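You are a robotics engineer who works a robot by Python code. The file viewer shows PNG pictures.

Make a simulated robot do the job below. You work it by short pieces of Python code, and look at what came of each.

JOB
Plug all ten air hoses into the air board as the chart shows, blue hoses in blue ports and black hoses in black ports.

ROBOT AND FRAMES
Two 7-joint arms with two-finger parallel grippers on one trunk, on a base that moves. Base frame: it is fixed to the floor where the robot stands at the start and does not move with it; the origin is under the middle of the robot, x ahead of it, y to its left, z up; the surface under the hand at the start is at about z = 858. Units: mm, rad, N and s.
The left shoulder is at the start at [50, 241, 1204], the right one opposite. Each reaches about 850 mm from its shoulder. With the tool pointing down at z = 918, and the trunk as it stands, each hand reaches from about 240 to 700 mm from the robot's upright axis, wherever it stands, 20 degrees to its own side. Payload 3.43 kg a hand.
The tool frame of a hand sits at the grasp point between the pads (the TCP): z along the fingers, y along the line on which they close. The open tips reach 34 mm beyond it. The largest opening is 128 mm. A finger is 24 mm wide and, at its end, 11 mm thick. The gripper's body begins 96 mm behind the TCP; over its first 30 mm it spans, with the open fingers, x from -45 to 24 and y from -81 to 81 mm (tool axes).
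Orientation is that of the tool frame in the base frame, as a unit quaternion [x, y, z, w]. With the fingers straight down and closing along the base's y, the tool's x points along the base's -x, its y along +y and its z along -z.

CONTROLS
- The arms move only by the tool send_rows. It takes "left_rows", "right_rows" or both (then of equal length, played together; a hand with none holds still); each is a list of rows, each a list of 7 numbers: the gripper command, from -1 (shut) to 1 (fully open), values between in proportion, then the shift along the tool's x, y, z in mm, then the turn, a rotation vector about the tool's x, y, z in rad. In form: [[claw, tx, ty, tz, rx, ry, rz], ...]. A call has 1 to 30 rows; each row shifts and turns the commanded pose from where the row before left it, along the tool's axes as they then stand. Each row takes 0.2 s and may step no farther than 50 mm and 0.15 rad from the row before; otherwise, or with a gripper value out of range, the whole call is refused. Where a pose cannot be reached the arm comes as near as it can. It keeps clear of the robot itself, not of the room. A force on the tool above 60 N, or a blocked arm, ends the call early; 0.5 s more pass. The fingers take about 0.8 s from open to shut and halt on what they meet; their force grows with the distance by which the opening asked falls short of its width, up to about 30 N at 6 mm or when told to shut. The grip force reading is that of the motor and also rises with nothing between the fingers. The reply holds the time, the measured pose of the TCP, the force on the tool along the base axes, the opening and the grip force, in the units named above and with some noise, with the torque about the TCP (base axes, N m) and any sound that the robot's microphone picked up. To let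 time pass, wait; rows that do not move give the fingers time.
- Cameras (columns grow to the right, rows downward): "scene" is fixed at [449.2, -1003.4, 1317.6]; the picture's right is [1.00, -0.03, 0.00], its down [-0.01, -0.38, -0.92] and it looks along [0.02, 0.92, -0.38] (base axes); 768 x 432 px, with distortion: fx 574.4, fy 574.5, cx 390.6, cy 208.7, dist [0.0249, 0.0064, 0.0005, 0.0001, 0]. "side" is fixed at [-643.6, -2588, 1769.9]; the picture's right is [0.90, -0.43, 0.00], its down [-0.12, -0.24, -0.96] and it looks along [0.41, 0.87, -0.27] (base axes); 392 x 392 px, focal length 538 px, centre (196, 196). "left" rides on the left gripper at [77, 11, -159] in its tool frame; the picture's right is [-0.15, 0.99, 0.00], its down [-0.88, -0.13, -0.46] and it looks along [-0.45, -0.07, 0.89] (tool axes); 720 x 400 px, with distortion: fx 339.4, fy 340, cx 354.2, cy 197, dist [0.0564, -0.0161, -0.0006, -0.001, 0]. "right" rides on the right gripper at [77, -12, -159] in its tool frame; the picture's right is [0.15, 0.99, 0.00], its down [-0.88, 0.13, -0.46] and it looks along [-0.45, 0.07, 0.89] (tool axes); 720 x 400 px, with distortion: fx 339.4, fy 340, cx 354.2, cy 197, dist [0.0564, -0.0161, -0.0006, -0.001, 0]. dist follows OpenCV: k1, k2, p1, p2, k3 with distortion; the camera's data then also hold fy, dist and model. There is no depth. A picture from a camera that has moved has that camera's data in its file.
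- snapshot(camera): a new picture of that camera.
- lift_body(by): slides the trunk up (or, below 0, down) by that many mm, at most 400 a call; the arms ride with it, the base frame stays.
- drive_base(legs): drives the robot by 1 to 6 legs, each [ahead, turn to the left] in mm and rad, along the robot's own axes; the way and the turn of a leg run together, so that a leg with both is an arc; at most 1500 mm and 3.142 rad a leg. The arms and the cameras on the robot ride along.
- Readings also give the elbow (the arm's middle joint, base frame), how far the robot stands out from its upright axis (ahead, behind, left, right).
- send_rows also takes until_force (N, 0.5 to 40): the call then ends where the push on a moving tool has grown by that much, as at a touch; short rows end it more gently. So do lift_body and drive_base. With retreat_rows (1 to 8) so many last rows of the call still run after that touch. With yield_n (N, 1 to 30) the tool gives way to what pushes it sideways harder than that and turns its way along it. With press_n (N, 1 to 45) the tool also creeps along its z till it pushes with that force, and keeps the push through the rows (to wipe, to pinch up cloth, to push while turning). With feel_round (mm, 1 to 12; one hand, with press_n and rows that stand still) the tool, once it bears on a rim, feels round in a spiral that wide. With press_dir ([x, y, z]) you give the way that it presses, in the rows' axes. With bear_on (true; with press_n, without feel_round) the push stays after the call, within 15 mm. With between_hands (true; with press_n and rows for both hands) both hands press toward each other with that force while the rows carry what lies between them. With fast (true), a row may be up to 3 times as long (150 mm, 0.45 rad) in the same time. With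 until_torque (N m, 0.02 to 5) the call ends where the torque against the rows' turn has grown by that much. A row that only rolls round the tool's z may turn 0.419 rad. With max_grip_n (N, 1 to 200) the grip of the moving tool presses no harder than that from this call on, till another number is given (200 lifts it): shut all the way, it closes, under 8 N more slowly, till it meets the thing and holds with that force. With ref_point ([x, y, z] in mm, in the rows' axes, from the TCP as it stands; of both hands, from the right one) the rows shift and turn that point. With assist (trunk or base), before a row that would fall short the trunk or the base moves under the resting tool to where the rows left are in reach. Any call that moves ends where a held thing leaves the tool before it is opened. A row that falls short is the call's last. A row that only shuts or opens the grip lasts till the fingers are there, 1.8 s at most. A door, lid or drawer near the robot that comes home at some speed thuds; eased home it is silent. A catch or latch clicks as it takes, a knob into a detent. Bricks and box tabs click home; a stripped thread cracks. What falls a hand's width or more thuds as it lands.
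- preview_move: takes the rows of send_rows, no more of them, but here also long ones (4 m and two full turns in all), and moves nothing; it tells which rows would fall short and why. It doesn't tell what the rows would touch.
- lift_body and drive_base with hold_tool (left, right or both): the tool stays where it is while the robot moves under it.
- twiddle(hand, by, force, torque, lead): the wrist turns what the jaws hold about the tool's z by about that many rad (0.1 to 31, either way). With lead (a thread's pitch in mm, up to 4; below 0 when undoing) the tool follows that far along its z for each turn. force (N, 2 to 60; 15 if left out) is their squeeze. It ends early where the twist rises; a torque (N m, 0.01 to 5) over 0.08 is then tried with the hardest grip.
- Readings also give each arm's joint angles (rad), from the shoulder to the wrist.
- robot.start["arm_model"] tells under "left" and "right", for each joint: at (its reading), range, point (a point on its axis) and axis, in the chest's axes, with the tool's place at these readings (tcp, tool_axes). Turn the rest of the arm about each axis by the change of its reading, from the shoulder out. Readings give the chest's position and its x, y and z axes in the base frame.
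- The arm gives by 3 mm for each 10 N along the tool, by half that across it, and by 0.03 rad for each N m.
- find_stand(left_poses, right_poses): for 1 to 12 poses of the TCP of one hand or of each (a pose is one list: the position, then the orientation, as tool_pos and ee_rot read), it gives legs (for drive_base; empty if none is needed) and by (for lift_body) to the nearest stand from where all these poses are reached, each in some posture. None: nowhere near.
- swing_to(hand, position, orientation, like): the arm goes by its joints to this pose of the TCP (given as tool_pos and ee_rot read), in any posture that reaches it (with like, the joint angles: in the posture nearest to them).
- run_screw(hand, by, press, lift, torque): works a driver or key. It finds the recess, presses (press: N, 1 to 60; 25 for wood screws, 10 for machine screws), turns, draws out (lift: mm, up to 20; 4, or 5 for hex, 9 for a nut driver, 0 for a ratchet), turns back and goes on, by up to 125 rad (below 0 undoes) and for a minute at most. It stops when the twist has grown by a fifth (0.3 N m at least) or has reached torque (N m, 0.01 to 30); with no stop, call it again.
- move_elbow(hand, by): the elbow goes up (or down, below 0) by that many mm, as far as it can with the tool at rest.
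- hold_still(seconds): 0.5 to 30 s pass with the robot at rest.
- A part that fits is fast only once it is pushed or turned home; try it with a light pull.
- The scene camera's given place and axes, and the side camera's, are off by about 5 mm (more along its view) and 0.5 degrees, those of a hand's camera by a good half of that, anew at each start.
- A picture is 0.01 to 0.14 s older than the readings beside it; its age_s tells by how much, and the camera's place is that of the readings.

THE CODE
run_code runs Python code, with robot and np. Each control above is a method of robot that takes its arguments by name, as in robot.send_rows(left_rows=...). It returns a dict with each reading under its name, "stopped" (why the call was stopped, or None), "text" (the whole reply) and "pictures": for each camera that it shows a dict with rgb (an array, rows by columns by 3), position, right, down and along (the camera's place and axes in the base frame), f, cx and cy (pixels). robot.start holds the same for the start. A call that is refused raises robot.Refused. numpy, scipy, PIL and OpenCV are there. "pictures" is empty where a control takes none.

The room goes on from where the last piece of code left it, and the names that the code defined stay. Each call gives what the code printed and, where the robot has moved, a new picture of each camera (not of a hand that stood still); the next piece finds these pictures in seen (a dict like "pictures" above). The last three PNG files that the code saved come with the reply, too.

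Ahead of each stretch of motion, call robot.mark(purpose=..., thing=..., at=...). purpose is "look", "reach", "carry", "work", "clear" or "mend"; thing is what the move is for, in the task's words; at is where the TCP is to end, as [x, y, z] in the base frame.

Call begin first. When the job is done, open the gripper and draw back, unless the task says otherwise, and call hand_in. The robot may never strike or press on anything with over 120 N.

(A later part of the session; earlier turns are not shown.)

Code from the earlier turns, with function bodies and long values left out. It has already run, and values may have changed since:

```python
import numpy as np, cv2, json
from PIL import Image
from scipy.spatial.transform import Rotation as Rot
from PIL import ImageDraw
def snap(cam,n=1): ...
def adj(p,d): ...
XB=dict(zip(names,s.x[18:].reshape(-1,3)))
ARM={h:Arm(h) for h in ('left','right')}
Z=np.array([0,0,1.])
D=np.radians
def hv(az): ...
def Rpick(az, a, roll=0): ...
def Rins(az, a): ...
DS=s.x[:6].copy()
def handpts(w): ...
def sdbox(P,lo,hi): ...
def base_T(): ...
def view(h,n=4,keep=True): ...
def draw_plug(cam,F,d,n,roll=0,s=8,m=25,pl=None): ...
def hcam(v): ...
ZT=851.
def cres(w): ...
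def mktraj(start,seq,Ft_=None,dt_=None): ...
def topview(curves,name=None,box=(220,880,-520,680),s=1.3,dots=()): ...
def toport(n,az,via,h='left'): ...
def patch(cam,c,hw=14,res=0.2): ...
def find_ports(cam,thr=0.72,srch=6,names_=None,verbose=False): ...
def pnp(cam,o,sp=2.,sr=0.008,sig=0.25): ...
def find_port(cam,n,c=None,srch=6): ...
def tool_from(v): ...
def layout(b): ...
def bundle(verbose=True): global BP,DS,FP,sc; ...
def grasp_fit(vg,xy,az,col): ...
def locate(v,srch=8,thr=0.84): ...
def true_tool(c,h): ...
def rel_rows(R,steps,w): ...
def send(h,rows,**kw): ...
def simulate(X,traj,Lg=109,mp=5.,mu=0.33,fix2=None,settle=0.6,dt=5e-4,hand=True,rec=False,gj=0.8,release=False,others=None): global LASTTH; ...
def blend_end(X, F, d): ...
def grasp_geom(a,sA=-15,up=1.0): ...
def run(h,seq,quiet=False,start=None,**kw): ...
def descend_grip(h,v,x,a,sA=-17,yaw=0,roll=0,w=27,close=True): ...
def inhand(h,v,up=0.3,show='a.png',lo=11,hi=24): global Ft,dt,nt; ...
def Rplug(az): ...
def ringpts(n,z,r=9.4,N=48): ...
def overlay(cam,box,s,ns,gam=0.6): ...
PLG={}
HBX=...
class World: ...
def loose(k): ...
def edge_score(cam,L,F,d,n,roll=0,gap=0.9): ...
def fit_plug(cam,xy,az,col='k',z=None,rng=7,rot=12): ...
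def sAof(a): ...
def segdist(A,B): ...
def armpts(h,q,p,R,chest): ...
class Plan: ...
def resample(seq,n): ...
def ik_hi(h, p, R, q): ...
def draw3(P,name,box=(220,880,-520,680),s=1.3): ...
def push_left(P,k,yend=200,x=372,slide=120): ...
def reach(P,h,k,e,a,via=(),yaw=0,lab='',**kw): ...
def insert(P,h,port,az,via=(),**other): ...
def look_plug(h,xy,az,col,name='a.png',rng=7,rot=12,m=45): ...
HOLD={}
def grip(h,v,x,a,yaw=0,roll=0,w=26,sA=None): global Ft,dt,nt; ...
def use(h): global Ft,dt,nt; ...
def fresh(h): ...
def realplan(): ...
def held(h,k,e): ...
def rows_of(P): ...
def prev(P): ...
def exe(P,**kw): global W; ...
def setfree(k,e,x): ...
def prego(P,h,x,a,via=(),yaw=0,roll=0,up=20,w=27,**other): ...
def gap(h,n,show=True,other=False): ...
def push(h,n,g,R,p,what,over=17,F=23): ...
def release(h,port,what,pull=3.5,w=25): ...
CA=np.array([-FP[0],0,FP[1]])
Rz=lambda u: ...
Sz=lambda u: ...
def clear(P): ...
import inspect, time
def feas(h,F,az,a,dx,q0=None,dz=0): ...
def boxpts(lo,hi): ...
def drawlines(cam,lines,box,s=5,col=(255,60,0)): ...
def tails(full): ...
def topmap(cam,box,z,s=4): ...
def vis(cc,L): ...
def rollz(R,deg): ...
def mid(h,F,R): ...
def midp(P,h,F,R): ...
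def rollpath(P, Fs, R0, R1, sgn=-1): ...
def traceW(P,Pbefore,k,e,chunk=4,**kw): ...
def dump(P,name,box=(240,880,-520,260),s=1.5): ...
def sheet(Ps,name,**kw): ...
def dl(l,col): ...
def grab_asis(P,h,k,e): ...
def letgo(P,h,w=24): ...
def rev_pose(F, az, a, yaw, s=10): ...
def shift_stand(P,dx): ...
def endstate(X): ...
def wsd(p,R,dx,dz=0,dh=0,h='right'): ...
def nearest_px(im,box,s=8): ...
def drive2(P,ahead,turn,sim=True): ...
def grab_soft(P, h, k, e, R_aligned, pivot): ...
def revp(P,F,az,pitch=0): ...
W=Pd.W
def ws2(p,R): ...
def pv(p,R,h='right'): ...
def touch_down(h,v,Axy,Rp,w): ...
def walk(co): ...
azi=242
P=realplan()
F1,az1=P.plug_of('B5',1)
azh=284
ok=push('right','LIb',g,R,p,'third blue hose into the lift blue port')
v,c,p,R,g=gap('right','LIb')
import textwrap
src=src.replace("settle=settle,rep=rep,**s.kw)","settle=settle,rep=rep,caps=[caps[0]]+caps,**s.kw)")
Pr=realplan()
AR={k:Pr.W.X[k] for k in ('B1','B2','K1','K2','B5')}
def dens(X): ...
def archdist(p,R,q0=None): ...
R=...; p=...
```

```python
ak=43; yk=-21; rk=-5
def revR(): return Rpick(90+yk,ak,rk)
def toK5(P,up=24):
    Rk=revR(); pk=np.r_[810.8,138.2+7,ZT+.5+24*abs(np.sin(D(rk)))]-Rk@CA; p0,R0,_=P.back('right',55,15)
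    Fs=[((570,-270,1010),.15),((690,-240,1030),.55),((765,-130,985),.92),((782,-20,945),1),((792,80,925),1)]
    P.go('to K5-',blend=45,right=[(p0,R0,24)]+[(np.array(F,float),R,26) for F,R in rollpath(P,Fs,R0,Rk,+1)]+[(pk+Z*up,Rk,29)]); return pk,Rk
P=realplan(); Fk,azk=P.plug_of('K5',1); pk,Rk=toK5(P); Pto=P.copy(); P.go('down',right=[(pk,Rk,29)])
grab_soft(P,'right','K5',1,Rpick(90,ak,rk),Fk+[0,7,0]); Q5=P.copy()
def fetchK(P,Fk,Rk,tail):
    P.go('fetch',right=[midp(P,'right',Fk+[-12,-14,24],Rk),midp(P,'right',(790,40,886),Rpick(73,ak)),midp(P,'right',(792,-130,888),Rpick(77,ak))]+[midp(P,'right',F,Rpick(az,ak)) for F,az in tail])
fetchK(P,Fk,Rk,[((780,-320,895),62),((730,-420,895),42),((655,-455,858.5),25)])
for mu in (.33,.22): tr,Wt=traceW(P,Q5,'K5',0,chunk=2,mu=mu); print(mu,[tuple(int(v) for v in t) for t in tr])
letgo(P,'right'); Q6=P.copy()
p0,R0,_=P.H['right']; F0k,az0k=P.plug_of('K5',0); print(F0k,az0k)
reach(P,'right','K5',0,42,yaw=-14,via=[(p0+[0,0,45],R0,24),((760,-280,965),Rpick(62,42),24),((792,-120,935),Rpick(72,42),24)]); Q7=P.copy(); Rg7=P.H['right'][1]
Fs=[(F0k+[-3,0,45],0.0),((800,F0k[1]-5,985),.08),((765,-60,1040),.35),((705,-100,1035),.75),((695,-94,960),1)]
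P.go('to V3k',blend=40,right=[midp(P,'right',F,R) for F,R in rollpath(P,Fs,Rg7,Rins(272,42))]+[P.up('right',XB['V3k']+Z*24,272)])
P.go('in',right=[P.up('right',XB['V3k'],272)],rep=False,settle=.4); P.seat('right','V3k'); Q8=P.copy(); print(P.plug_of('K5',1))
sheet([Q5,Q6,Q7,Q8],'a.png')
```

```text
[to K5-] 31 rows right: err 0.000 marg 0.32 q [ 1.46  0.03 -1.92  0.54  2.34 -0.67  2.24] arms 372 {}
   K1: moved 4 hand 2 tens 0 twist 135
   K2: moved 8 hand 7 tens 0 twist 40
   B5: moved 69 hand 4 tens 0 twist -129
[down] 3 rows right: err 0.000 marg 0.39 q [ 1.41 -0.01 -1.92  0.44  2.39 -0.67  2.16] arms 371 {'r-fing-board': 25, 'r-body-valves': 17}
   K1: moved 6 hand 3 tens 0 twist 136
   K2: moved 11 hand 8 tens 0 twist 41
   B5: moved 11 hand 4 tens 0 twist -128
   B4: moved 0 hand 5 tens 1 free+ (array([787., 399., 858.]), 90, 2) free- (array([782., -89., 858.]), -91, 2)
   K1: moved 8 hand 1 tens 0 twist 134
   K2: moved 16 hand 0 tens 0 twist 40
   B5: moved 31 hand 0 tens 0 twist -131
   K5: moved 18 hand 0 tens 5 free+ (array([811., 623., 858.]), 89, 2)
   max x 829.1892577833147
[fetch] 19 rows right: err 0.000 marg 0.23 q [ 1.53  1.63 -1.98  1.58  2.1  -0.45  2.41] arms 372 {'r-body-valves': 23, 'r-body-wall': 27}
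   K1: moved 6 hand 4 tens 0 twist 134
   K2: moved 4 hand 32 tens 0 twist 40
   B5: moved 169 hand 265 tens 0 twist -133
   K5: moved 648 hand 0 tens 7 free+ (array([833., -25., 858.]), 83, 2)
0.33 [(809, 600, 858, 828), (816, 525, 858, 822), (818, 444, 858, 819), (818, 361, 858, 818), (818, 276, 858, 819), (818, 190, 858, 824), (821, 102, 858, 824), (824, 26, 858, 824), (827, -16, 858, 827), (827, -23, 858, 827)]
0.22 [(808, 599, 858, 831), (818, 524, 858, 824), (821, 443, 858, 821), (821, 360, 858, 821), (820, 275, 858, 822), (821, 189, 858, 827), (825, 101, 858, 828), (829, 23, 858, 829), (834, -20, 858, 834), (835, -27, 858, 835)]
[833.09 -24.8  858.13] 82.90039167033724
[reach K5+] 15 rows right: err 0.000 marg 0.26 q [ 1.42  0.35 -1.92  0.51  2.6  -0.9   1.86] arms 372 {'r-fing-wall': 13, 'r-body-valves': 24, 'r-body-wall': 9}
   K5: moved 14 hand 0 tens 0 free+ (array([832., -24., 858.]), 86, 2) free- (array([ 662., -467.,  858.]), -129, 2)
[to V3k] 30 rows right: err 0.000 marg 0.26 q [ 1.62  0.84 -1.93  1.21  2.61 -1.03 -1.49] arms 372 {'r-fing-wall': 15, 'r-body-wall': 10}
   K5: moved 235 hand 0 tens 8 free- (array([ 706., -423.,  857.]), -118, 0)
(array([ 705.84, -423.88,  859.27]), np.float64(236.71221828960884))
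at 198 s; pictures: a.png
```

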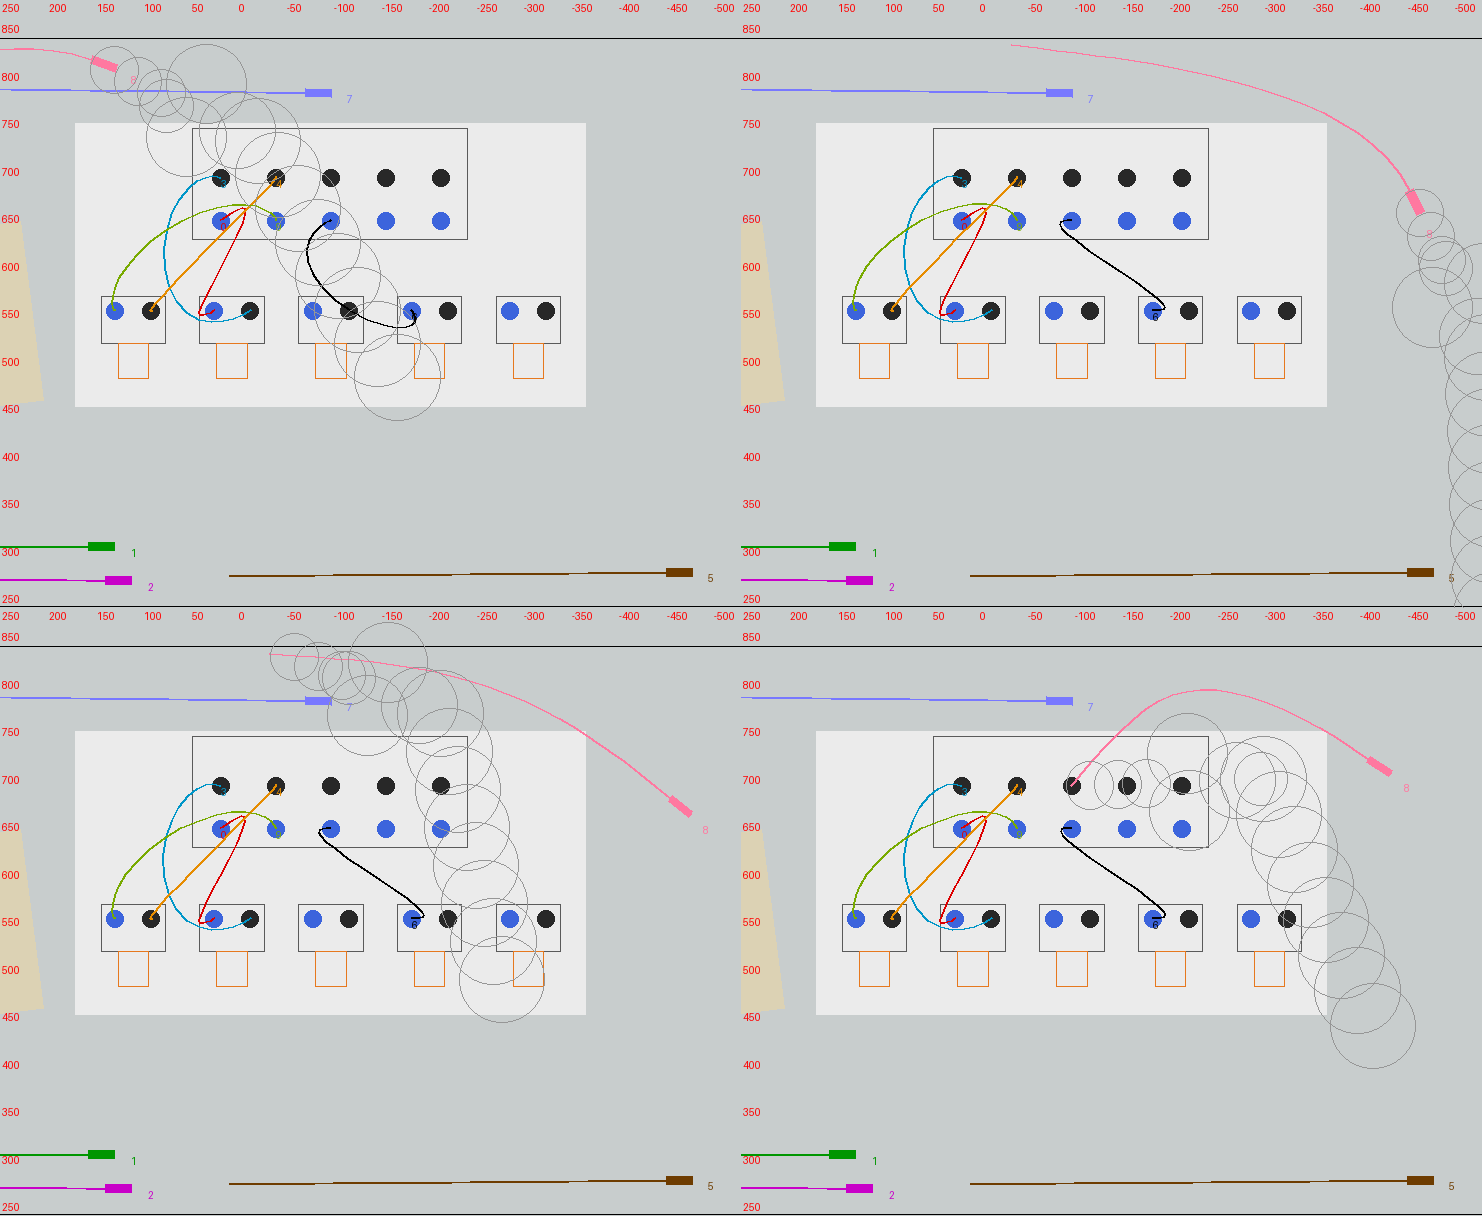

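```python
def grab_soft(P,h,k,e,R_aligned,pivot):
    p,R,_=P.H[h]; Rv=R_aligned; pv_=pivot-Rv@(R.T@(pivot-p)); P.H[h]=(pv_,Rv,24); grab_asis(P,h,k,e)
    rv=Rot.from_matrix(R@Rv.T).as_rotvec(); tr=[]
    for u in np.linspace(0,1,5): Ru=Rot.from_rotvec(rv*u).as_matrix()@Rv; tr.append((pivot-Ru@(R.T@(pivot-p)),Ru,15))
    P.H[h]=(p,R,0); oh='left' if h=='right' else 'right'; P.W.step({h:tr,oh:[P.H[oh]]*5},settle=.4,names=[k],**P.kw); print('   max x',P.W.X[k][:,0].max())
P=Pto.copy(); P.go('down',right=[(pk,Rk,29)],rep=False)
grab_soft(P,'right','K5',1,Rpick(90,ak,rk),Fk+[0,7,0]); Q5=P.copy()
def fetchK(P,Fk,Rk,tail):
    P.go('fetch',right=[midp(P,'right',Fk+[-8,-10,24],Rk),midp(P,'right',(798,70,888),Rpick(84,ak,-18)),midp(P,'right',(797,-40,890),Rpick(90,ak,-20)),midp(P,'right',(795,-170,892),Rpick(88,ak,-20))]+[midp(P,'right',F,Rpick(az,ak,rl)) for F,az,rl in tail])
for tail in ([((780,-320,915),72,-16),((735,-410,925),52,-8),((680,-450,885),38,-2),((660,-455,858.5),35,0)],
             [((770,-300,930),75,-16),((715,-400,940),58,-8),((675,-445,890),47,-2),((665,-452,858.5),45,0)]):
    P=Q5.copy(); fetchK(P,Fk,Rk,tail)
    for mu in (.33,.22): tr,Wt=traceW(P,Q5,'K5',0,chunk=3,mu=mu); print(mu,[tuple(int(v) for v in t[[0,1,3]]) for t in tr])
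letgo(P,'right'); Q6=P.copy(); sheet([Q5,Q6],'a.png')
```

```text
K5: moved 18 hand 0 tens 5 free+ (array([811., 623., 858.]), 89, 2)
   max x 829.1892577833147
[fetch] 21 rows right: err 0.000 marg 0.26 q [ 1.52  1.57 -1.98  1.43  2.4  -0.6   2.01] arms 372 {'r-body-valves': 23}
   B2: moved 19 hand 0 tens 0 twist 111
   K1: moved 11 hand 4 tens 0 twist 134
   K2: moved 19 hand 13 tens 0 twist 40
   B5: moved 43 hand 0 tens 0 twist -132
   K5: moved 633 hand 0 tens 7 free+ (array([815., -11., 858.]), 85, 2)
0.33 [(810, 585, 824), (817, 483, 817), (812, 362, 812), (807, 239, 807), (807, 115, 809), (811, 23, 811), (814, -10, 814)]
0.22 [(811, 584, 827), (820, 483, 820), (813, 362, 813), (807, 239, 807), (809, 114, 811), (815, 21, 815), (819, -12, 819)]
[fetch] 20 rows right: err 0.000 marg 0.27 q [ 1.5   1.48 -1.98  1.26  2.56 -0.78  1.74] arms 372 {'r-body-valves': 23}
   B2: moved 19 hand 0 tens 0 twist 111
   K1: moved 10 hand 4 tens 0 twist 134
   K2: moved 23 hand 12 tens 0 twist 40
   B5: moved 43 hand 0 tens 0 twist -132
   K5: moved 617 hand 0 tens 7 free+ (array([804.,   6., 858.]), 83, 2)
0.33 [(810, 584, 824), (817, 478, 817), (812, 354, 812), (807, 229, 807), (806, 102, 806), (804, 18, 804), (804, 6, 804)]
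0.22 [(811, 583, 827), (819, 477, 819), (813, 354, 813), (808, 228, 808), (808, 101, 808), (806, 16, 806), (806, 2, 806)]
at 198 s; pictures: a.png
```

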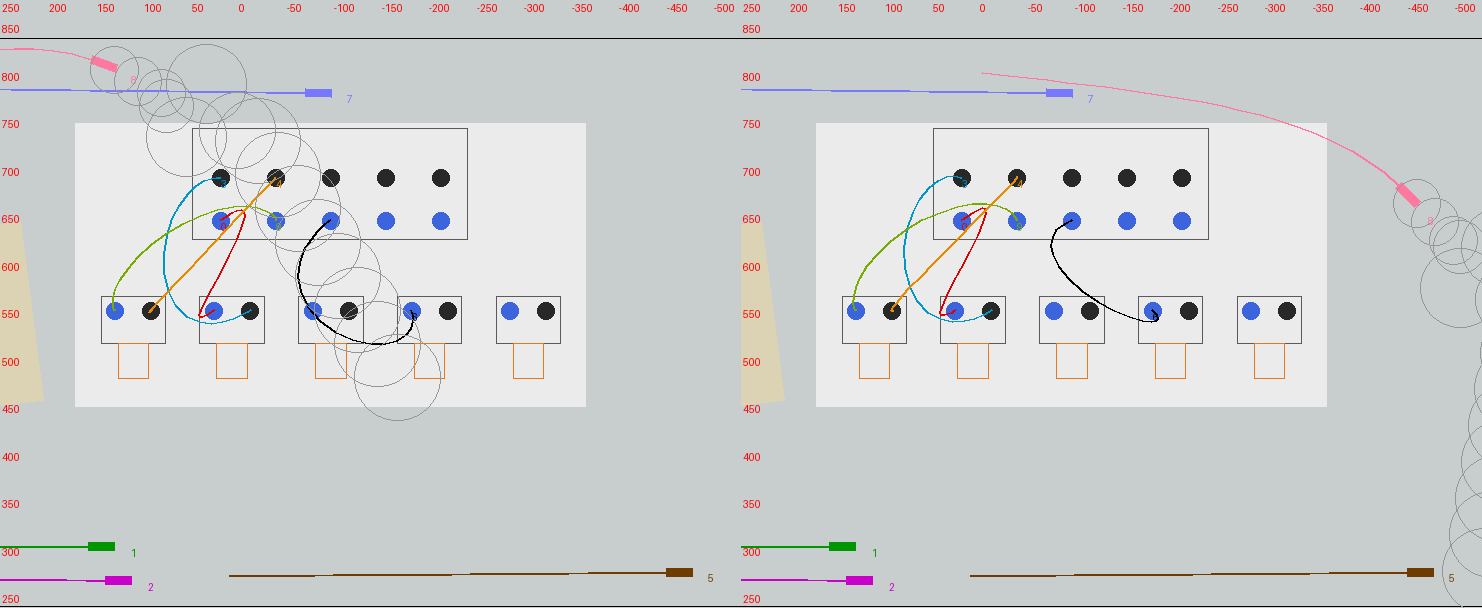

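```python
def toK5(P,up=24):
    Rk=revR(); pk=np.r_[810.8,138.2+7,ZT+.5+24*abs(np.sin(D(rk)))]-Rk@CA; p0,R0,_=P.back('right',42,12)
    Fs=[((570,-262,1005),.15),((690,-232,1025),.55),((765,-125,985),.88),((782,-20,945),1),((792,80,925),1)]
    P.go('to K5-',blend=45,right=[(p0,R0,24)]+[(np.array(F,float),R,26) for F,R in rollpath(P,Fs,R0,Rk,+1)]+[(pk+Z*up,Rk,29)]); return pk,Rk
P=realplan(); pk,Rk=toK5(P); print(P.last['mins'])
robot.mark(purpose='reach',thing='far black hose, nearer plug',at=pk.tolist())
r=exe(P,until_force=12) if False else exe(P)
v,x=look_plug('right',PLG['K5-'][:2],-90,'k',m=70)
p,R=tool_from(v); print('corner',p+R@CA)
```

```text
[to K5-] 30 rows right: err 0.000 marg 0.32 q [ 1.46  0.03 -1.92  0.54  2.34 -0.67  2.24] arms 372 {}
   K1: moved 4 hand 2 tens 0 twist 135
   K2: moved 8 hand 6 tens 0 twist 40
   B5: moved 69 hand 4 tens 0 twist -129
{'r-fing-board': 39, 'r-fing-chart': 113, 'r-fing-wall': 36, 'r-fing-trunk': 263, 'r-body-table': 95, 'r-body-board': 88, 'r-body-act': 81, 'r-body-valves': 41, 'r-body-chart': 133, 'r-body-wall': 34, 'r-body-trunk': 230, 'r-arm-table': 186, 'r-arm-board': 179, 'r-arm-act': 150, 'r-arm-valves': 132, 'r-arm-chart': 213, 'r-arm-wall': 83, 'r-arm-trunk': 259}
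preview: every row is in reach
  >> ['stops so far: 1']
right t 204.8 pos [805.5 131.6 917.6] F [-0.2, -0.3, -0.7] T [0.01, 0.0, 0.01] open 28.6 grip 0.2 q [1.363, 0.054, -1.506, 0.545, 1.866, -0.761, 2.335] stopped None
   off target [ 2.34 -1.53  7.88] [ 0.24 -0.58 -0.26]
chest [97.3, 2.0, 1198.7]
plug [811.35 141.09 -90.33] score 0.61
corner [815.1  143.78 885.02]
at 205 s; pictures: scene, right, side, a.png
```

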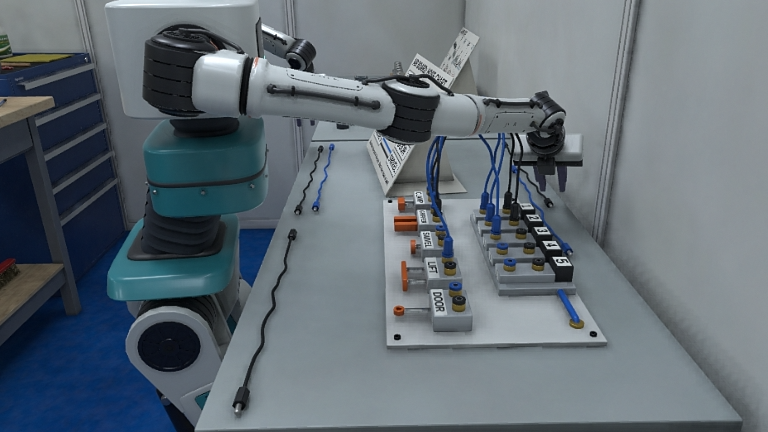

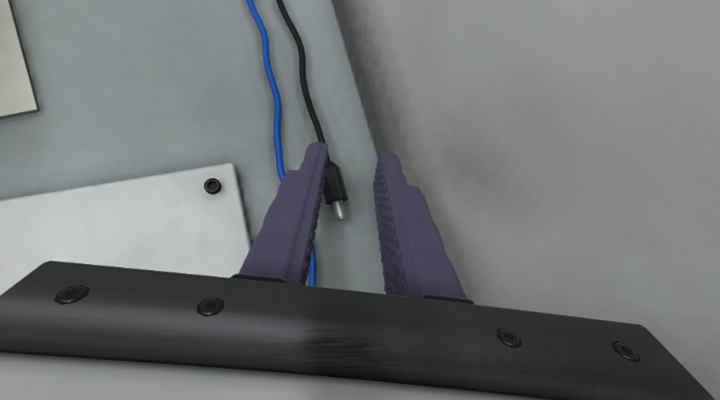

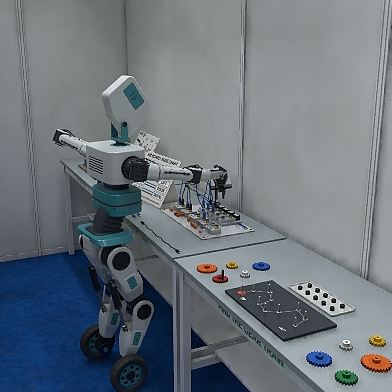

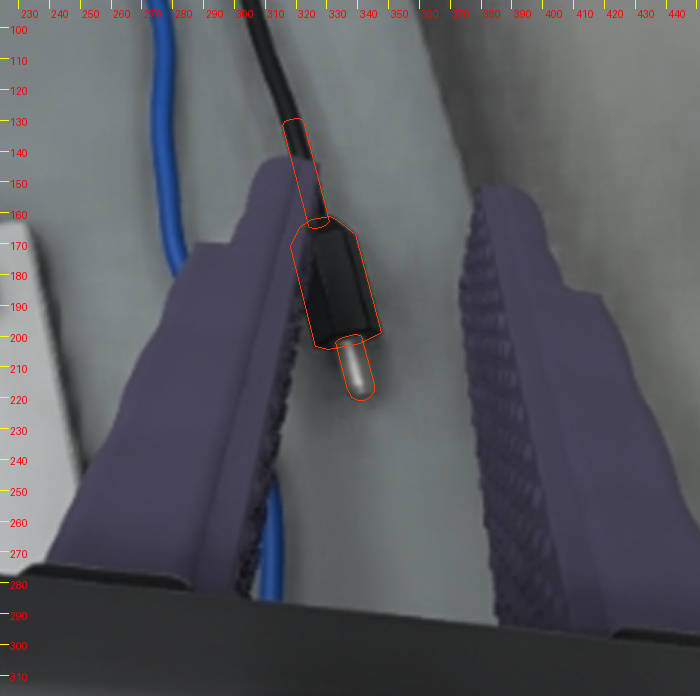

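```python
cl=hcam(v); im=topmap(cl,(760,850,90,220),853.5,8); dd=ImageDraw.Draw(im); Axy=x[:2]+[0.6,7]; Rk=revR(); pk=np.r_[Axy,ZT+2.3]-Rk@CA
for sy in (1,-1):
    pts=[pk+Rk@(CA+np.array(t)) for t in ((7,sy*14.3,0),(7,sy*25.9,0),(0,sy*25.9,-7),(0,sy*14.3,-7),(7,sy*14.3,0))]
    dd.line([((220-q[1])*8,(850-q[0])*8) for q in pts],fill='yellow')
im.save('b.png'); print(ws2(pk,Rk), CA)
```

```text
607.1187129359921 [-11.76   0.    33.14]
at 205 s; pictures: b.png
```

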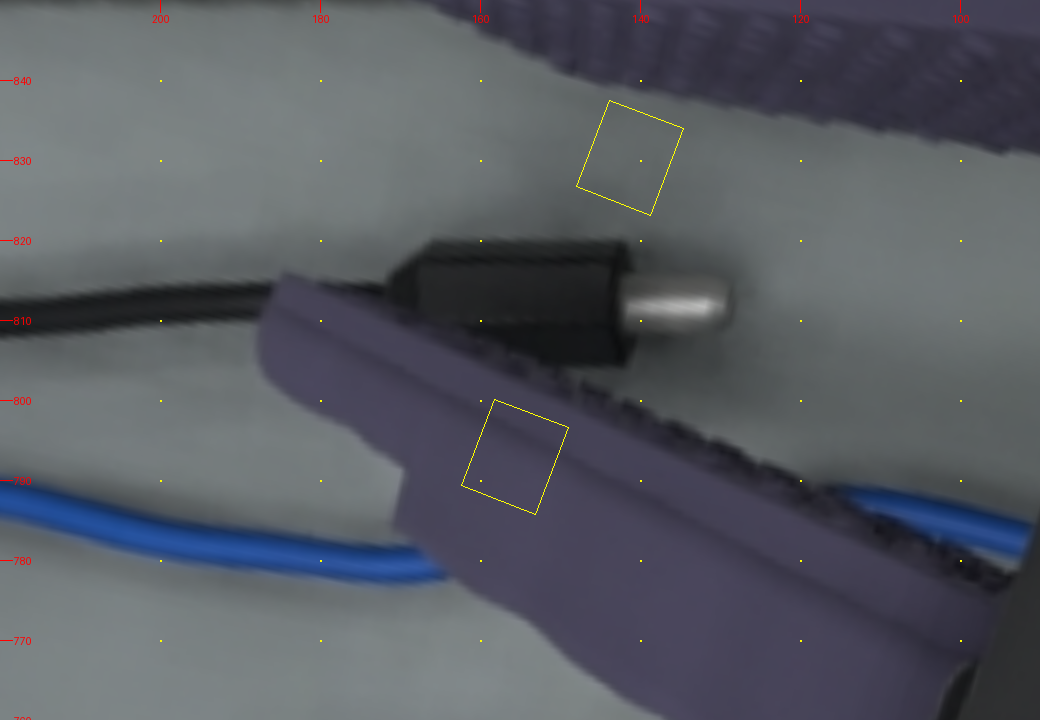

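```python
yk=-22.5; Rk=revR(); setfree('K5',1,x)
r,v1,p,R=touch_down('right',v,x[:2]+[0.8,7.5],Rk,29); Ac=p+R@CA
assert r['stopped'] and abs(Ac[2]-ZT-2.3)<3.2
r=send('right',[[-1,0,0,0,0,0,0]])
```

```text
>> ['stops so far: 1', "stopped in row 10 (right hand): the force on the tool changed by as much as was asked; the commanded pose now lies on the row's line, as far along as the tool got"]
right t 207.4 pos [804.  138.2 884.1] F [-0.2, -0.6, 0.5] T [-0.02, 0.01, -0.01] open 28.6 grip 0.4 q [1.304, -0.014, -1.477, 0.428, 1.864, -0.737, 2.278] stopped stopped in row 10 (right hand): the force on the tool changed by as much as was asked; the commanded pose now lies on the row's line, as far along as the tool got
corner [811.46 149.18 852.19]
  >> ['stops so far: 1']
right t 208.1 pos [804.  138.1 884.4] F [-0.1, -0.2, 0.8] T [0.04, 0.0, 0.0] open 14.2 grip 29.7 q [1.306, -0.014, -1.477, 0.431, 1.862, -0.737, 2.279] stopped None
at 208 s; pictures: scene, right, side
```

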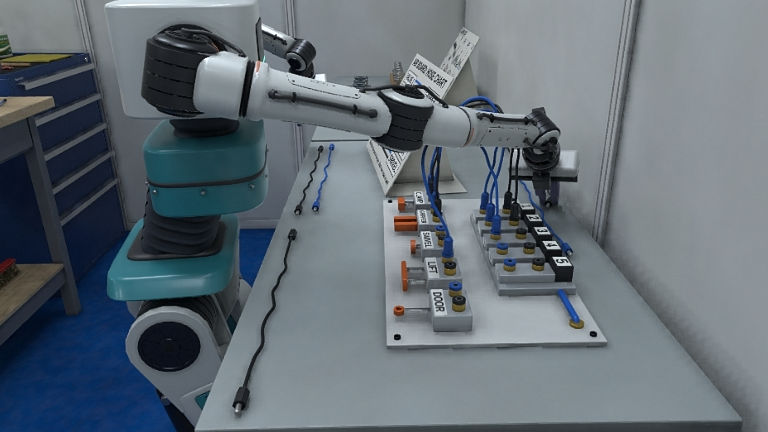

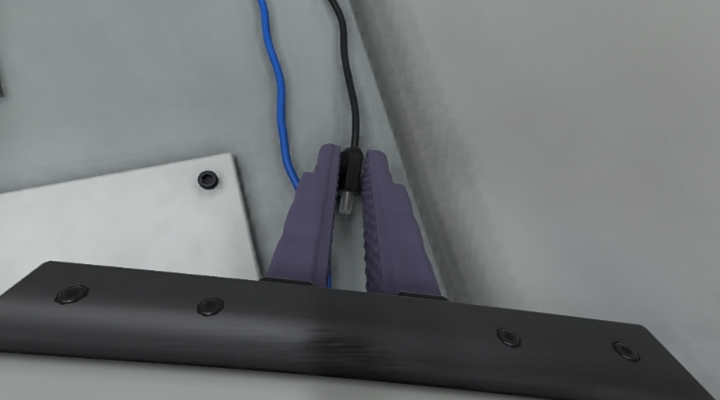

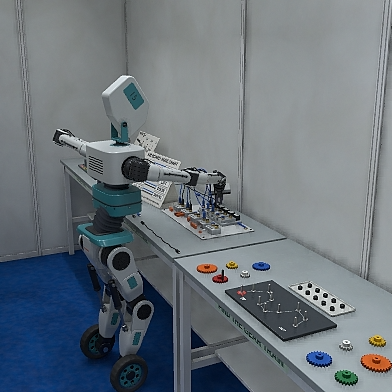

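```python
def rev_hold(P,h,k,e,Rhand_aligned):
    Fk,azk=P.plug_of(k,e); grab_soft(P,h,k,e,Rhand_aligned,Fk+[0,7,0]); return Fk
P=realplan(); Rk=P.H['right'][1]; Fk=rev_hold(P,'right','K5',1,Rpick(90,ak,rk)); P.H0=dict(P.H); Q5=P.copy()
fetchK(P,Fk,Rk,[((776,-310,922),73,-16),((726,-406,932),55,-8),((678,-447,890),42,-2),((663,-453,870),40,0)])
print(P.last['mins'])
robot.mark(purpose='carry',thing='far black hose, drawn along the strip into reach',at=P.H['right'][0].tolist())
r=exe(P)
```

```text
K5: moved 20 hand 0 tens 5 free+ (array([811., 626., 858.]), 89, 2)
   max x 831.2901780587327
[fetch] 20 rows right: err 0.000 marg 0.42 q [ 1.55  1.54 -1.98  1.36  2.45 -0.71  1.91] arms 372 {'r-body-valves': 22}
   B2: moved 20 hand 0 tens 0 twist 111
   K1: moved 10 hand 6 tens 0 twist 134
   K2: moved 16 hand 123 tens 0 twist 40
   B5: moved 149 hand 226 tens 0 twist -133
   K5: moved 629 hand 0 tens 7 free+ (array([811.,  -2., 858.]), 84, 2)
{'r-fing-board': 39, 'r-fing-chart': 123, 'r-fing-wall': 49, 'r-fing-trunk': 489, 'r-body-table': 76, 'r-body-board': 69, 'r-body-act': 133, 'r-body-valves': 22, 'r-body-chart': 132, 'r-body-wall': 36, 'r-body-trunk': 408, 'r-arm-table': 166, 'r-arm-board': 159, 'r-arm-act': 148, 'r-arm-valves': 112, 'r-arm-chart': 212, 'r-arm-wall': 87, 'r-arm-trunk': 258}
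preview: every row is in reach
  >> ['stops so far: 1']
right t 212.7 pos [ 659.7 -458.1  899.3] F [-0.2, 0.4, -0.1] T [-0.01, -0.03, 0.0] open 14.1 grip 30.2 q [0.853, 1.531, -1.253, 1.347, 2.391, -0.731, 1.936] stopped None
   off target [ 1.26 -1.27  2.  ] [-0.33  0.07 -0.02]
chest [97.5, 1.9, 1203.6]
at 213 s; pictures: scene, right, side
```

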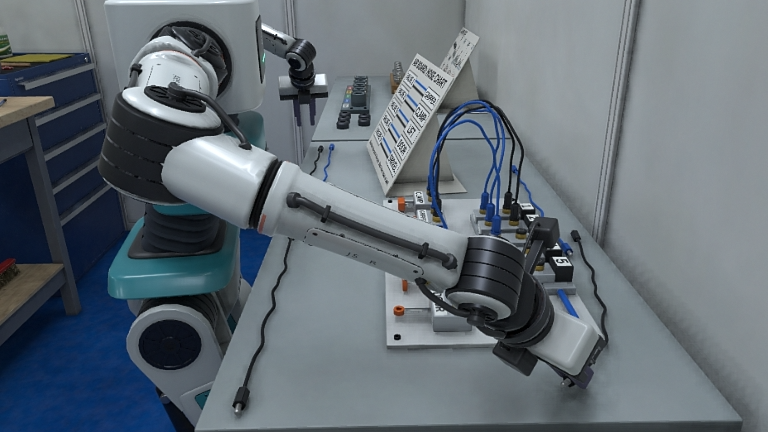

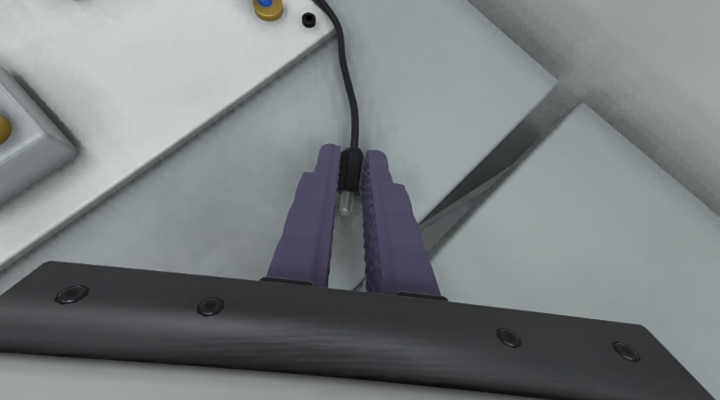

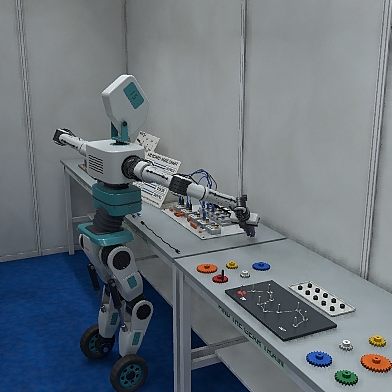

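```python
s1=adj(snap('scene',5),DS)
xK,e=fit_plug(s1,[810,-5],85,'k',rng=14,rot=14); print(xK,e); draw_plug(s1,np.r_[xK[:2],ZT+6.5],hv(xK[2]),Z,m=25).save('a.png')
im1=drawlines(s1,[AR[k] for k in AR],(410,80,550,270),s=5); im2=drawlines(s1,[W.X['B5'],W.X['K5'],W.X['B4']],(410,80,630,380),s=3)
o=Image.new('RGB',(im1.width+im2.width,950)); o.paste(im1,(0,0)); o.paste(im2,(im1.width,0)); o.save('b.png')
```

```text
[816.27  -9.18  84.98] 0.9241839251917828
at 213 s; pictures: a.png, b.png
```

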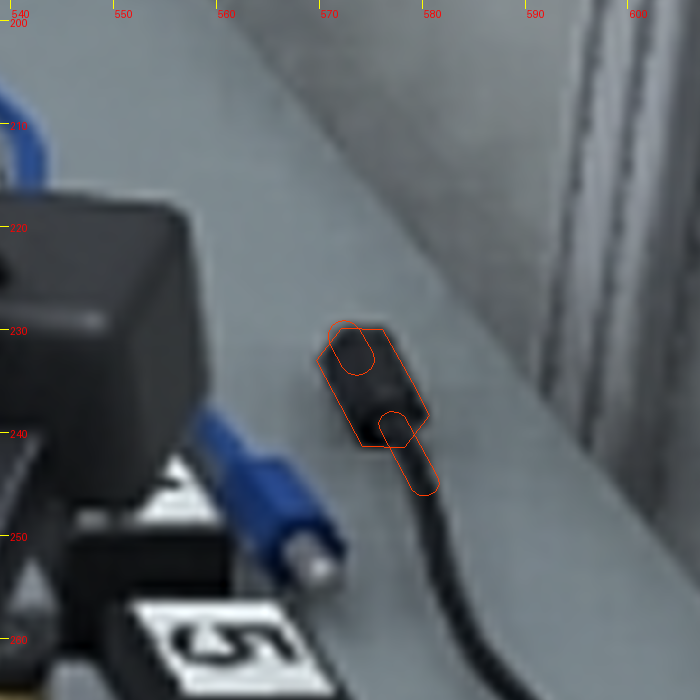

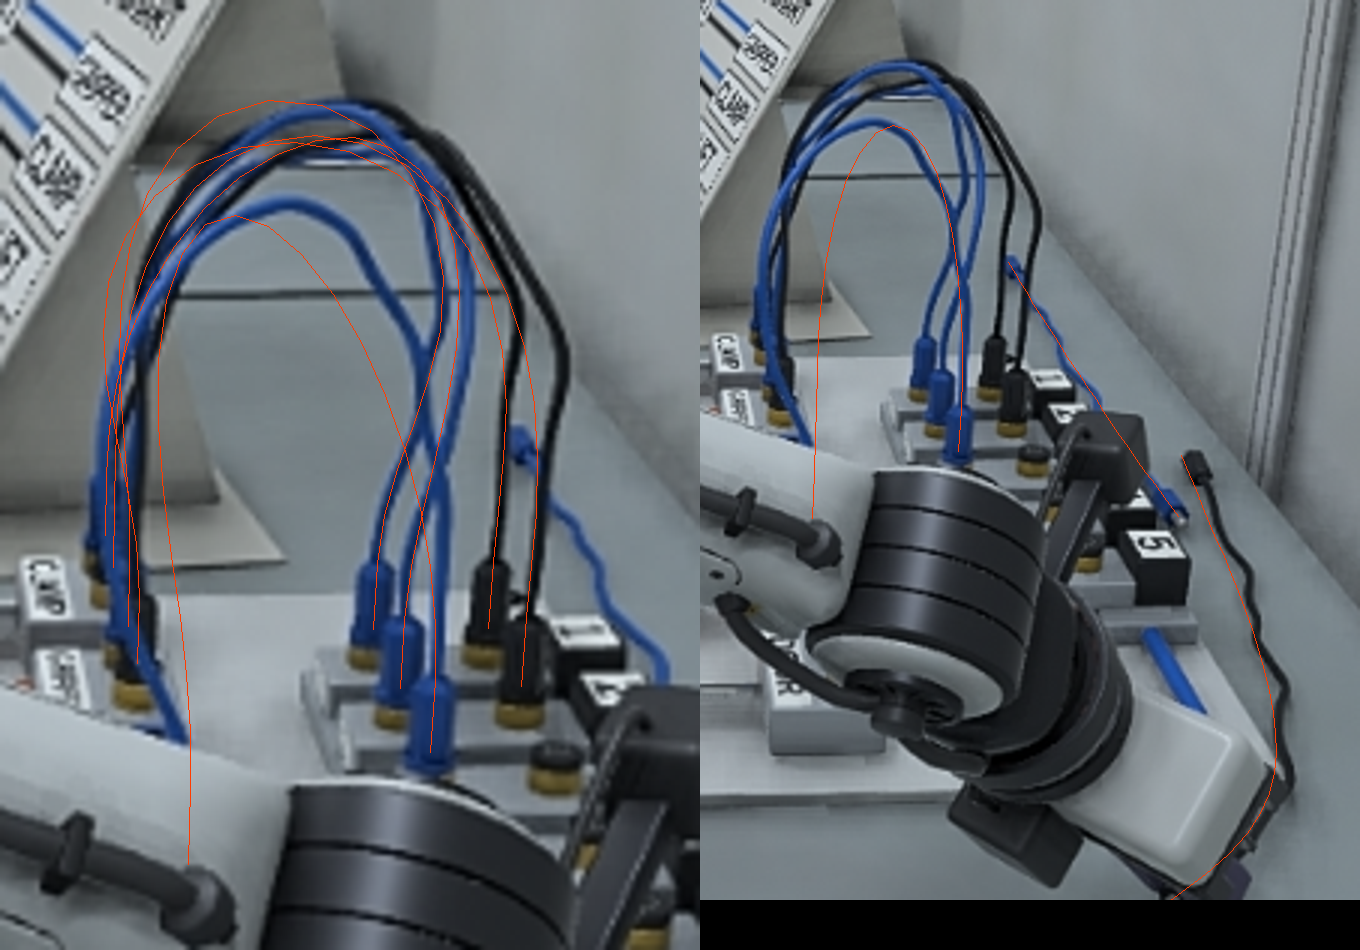

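```python
for k in AR: W.X[k]=AR[k].copy()
p,R=fresh('right'); robot.mark(purpose='carry',thing='far black hose, its end laid on the table',at=(p-Z*14).tolist())
r=send('right',rel_rows(R,[-Z*4.5,-Z*4.5,-Z*3,-Z*2.5,-Z*2.5,-Z*2.5,-Z*2.5],0),until_force=2.0)
robot.mark(purpose='clear',thing='far black hose',at=(p+Z*30).tolist())
r=send('right',rel_rows(R,[Z*0],24))
W.end['K5'][1]=None; v=view('right'); x,e=fit_plug(hcam(v),[663,-453],220,'k',rng=8,rot=15); print(x,e); draw_plug(hcam(v),np.r_[x[:2],ZT+6.5],hv(x[2]),Z,m=45).save('a.png')
s1=adj(snap('scene',5),DS); xK,e=fit_plug(s1,xK[:2],xK[2],'k',rng=8,rot=10); print(xK,e)
```

```text
>> ['stops so far: 1', "stopped in row 6 (right hand): the force on the tool changed by as much as was asked; the commanded pose now lies on the row's line, as far along as the tool got"]
right t 214.4 pos [ 659.2 -457.3  885.6] F [-0.7, -0.2, 0.5] T [0.02, -0.02, 0.05] open 14.1 grip 29.7 q [0.829, 1.51, -1.262, 1.33, 2.421, -0.707, 1.897] stopped stopped in row 6 (right hand): the force on the tool changed by as much as was asked; the commanded pose now lies on the row's line, as far along as the tool got
  >> ['stops so far: 1']
right t 215.2 pos [ 659.2 -457.3  885.5] F [0.5, 0.0, 0.3] T [0.02, -0.01, 0.01] open 24.4 grip 0.0 q [0.829, 1.511, -1.262, 1.33, 2.421, -0.707, 1.897] stopped None
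[ 664.65 -452.97  223.45] 0.7509945991983152
[816.46  -9.45  84.15] 0.9222236780770541
at 215 s; pictures: scene, right, side, a.png
```

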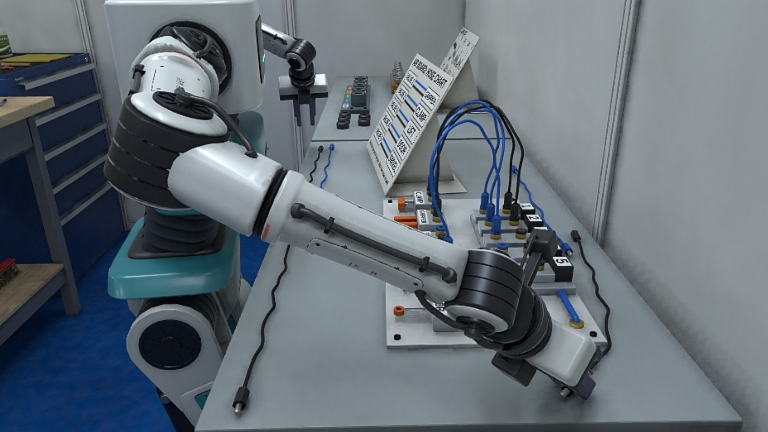

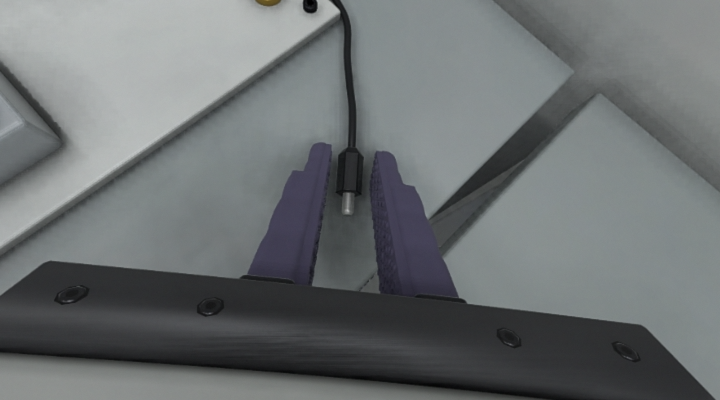

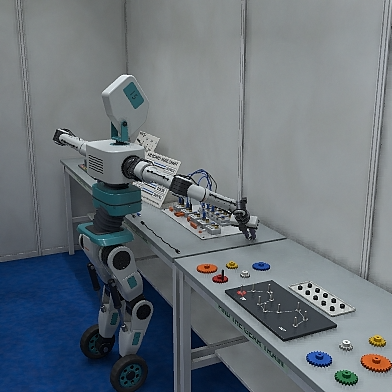

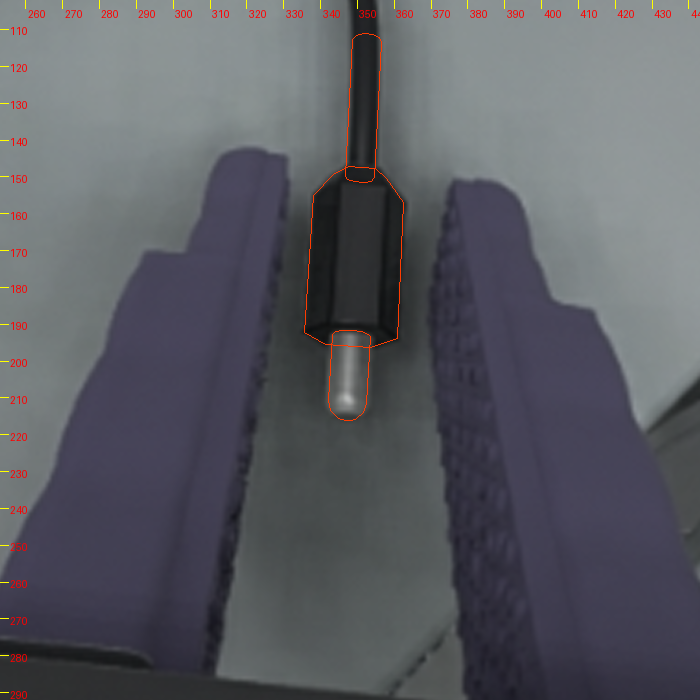

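```python
setfree('K5',1,x); xK[1]+=2; setfree('K5',0,xK)
P=realplan(); p0,R0,_=P.H['right']; a=42; yaw=-14
pp=prego(P,'right',xK,a,yaw=yaw,via=[(p0+[3,5,45],R0,24),((755,-290,965),Rpick(60,42),26),((792,-130,935),Rpick(69,42),27)],up=24); print({k:v for k,v in P.last['mins'].items() if v<45})
assert min(P.last['mins']['r-body-wall'],P.last['mins']['r-fing-wall'])>=13
robot.mark(purpose='reach',thing='far black hose, other plug',at=pp.tolist())
r=exe(P); v,x=look_plug('right',xK[:2],xK[2],'k',m=60)
```

```text
[pre] 15 rows right: err 0.000 marg 0.45 q [ 1.43  0.43 -1.76  0.71  2.35 -0.86  2.03] arms 372 {'r-fing-wall': 15, 'r-body-wall': 24}
   
{'r-fing-board': 42, 'r-fing-wall': 15, 'r-body-valves': 44, 'r-body-wall': 24}
preview: every row is in reach
  >> ['stops so far: 1']
right t 218.6 pos [811.  -38.8 905.3] F [0.5, 0.1, 1.0] T [0.0, 0.0, -0.02] open 26.4 grip 0.0 q [1.239, 0.415, -1.229, 0.712, 1.829, -1.002, 2.129] stopped None
   off target [ 1.07  0.44 -2.19] [ 0.22 -0.2  -0.19]
chest [97.3, 1.7, 1205.9]
plug [815.74  -9.4   83.46] score 0.84
at 219 s; pictures: scene, right, side, a.png
```

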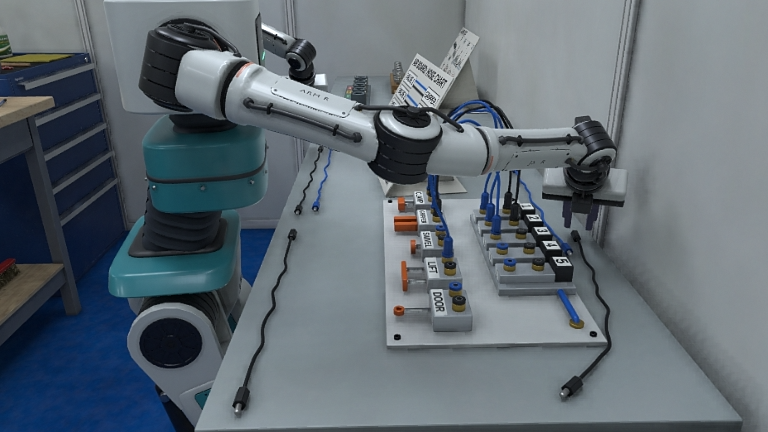

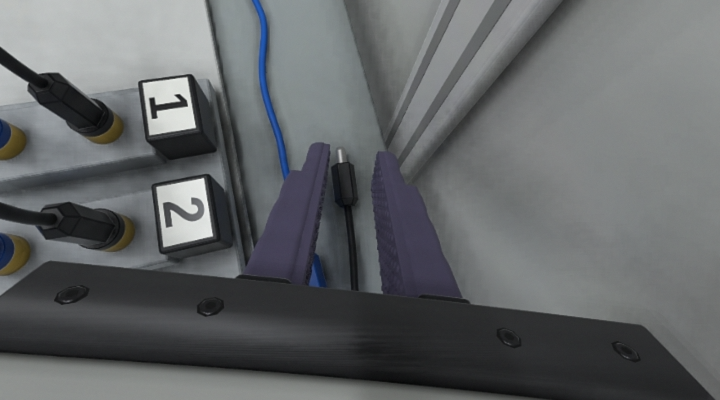

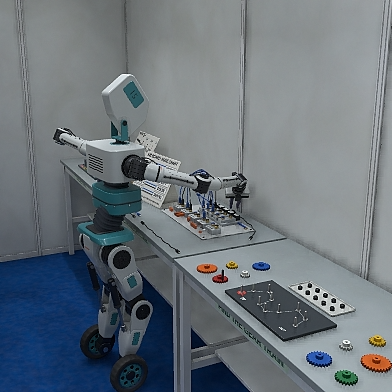

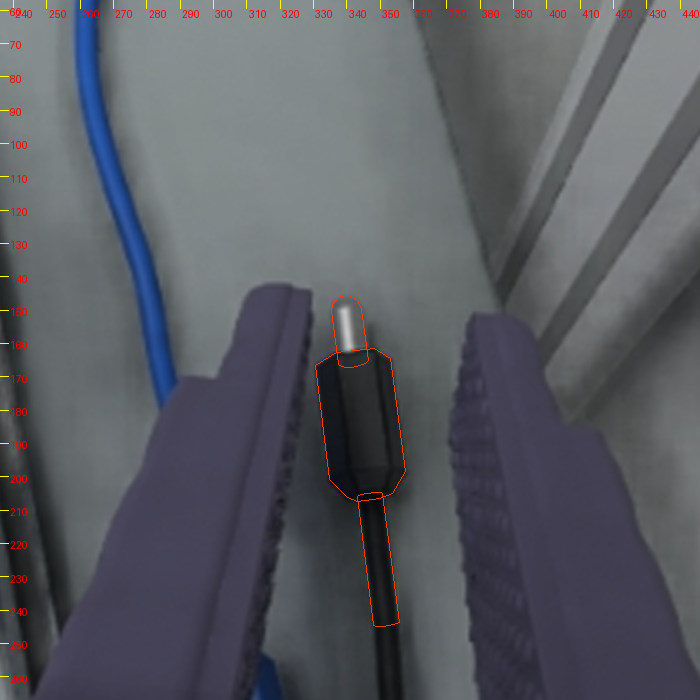

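```python
setfree('K5',0,x)
vg=grip('right',v,x,42,yaw=-13.4,sA=sAof(42)+1.5); held('right','K5',0)
Pa=realplan(); p,R,_=Pa.H['right']; F0=p+R@HOLD['right'][0]; print(F0); outs=[]
VARS=dict(flop=[(F0+[-4,0,45],0.0),((803,-15,985),.08),((765,-60,1040),.35),((705,-100,1035),.75),((695,-94,960),1)],
          high=[(F0+[-4,0,45],0.0),((803,-15,990),.12),((765,-60,1055),.5),((705,-88,1075),.97),((695,-90,960),1)])
for nm,Fs in VARS.items():
    P=Pa.copy(); P.go('to V3k '+nm,blend=40,right=[midp(P,'right',F,R_) for F,R_ in rollpath(P,Fs,R,Rins(272,P.hold['right'][2]))]+[P.up('right',XB['V3k']+Z*24,272),P.up('right',XB['V3k'],272)]); outs.append(P)
    for mu in (.33,.22): tr,Wt=traceW(P,Pa,'K5',1,mu=mu); print(mu,[tuple(int(v) for v in t[[0,1,3]]) for t in tr],endstate(Wt.X['K5']))
sheet(outs,'a.png')
```

```text
>> ['stops so far: 1', "stopped in row 9 (right hand): the force on the tool changed by as much as was asked; the commanded pose now lies on the row's line, as far along as the tool got"]
right t 220.8 pos [810.5 -38.  883. ] F [-0.1, -0.1, 0.5] T [0.03, 0.03, -0.02] open 26.5 grip 0.3 q [1.208, 0.382, -1.215, 0.651, 1.824, -0.986, 2.08] stopped stopped in row 9 (right hand): the force on the tool changed by as much as was asked; the commanded pose now lies on the row's line, as far along as the tool got
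corner [814.9  -27.83 850.72]
  >> ['stops so far: 1']
right t 221.3 pos [810.4 -37.9 883. ] F [0.0, 0.1, -0.8] T [0.0, 0.0, -0.04] open 14.7 grip 30.2 q [1.208, 0.382, -1.216, 0.653, 1.824, -0.986, 2.08] stopped None
sA -18.5 Ft [ 6.23  0.   40.84] dt [0.75 0.   0.66]
[821.26 -10.36 856.9 ]
[to V3k flop] 31 rows right: err 0.000 marg 0.24 q [ 1.54  0.82 -1.92  1.16  2.62 -1.01 -1.56] arms 372 {'r-fing-wall': 28, 'r-body-valves': 28, 'r-body-wall': 25}
   K5: moved 232 hand 0 tens 6 free- (array([ 708., -423.,  859.]), -122, 4)
0.33 [(684, -462, 807), (690, -459, 796), (694, -449, 804), (698, -440, 806), (706, -428, 801), (709, -423, 792), (709, -423, 784), (708, -423, 796)] (array([ 708., -423.,  859.]), -122, 4)
0.22 [(703, -468, 807), (708, -464, 797), (714, -448, 809), (718, -439, 812), (727, -425, 809), (732, -418, 802), (732, -418, 795), (730, -420, 806)] (array([ 730., -420.,  859.]), -119, 4)
[to V3k high] 33 rows right: err 0.000 marg 0.22 q [ 1.55  0.82 -1.94  1.16  2.64 -1.01 -1.56] arms 372 {'r-fing-wall': 28, 'r-body-valves': 28, 'r-body-wall': 25}
   K5: moved 286 hand 0 tens 6 free- (array([ 732., -374.,  868.]), -126, 9)
0.33 [(682, -462, 810), (694, -452, 805), (699, -436, 817), (714, -412, 827), (732, -387, 826), (735, -382, 806), (739, -376, 786), (735, -376, 824), (733, -375, 827)] (array([ 733., -375.,  868.]), -126, 9)
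0.22 [(701, -469, 810), (709, -457, 805), (718, -433, 822), (733, -407, 836), (751, -381, 835), (761, -366, 821), (762, -363, 805), (760, -364, 838), (760, -365, 840)] (array([ 760., -365.,  859.]), -121, 4)
at 221 s; pictures: scene, right, side, b.png, a.png
```

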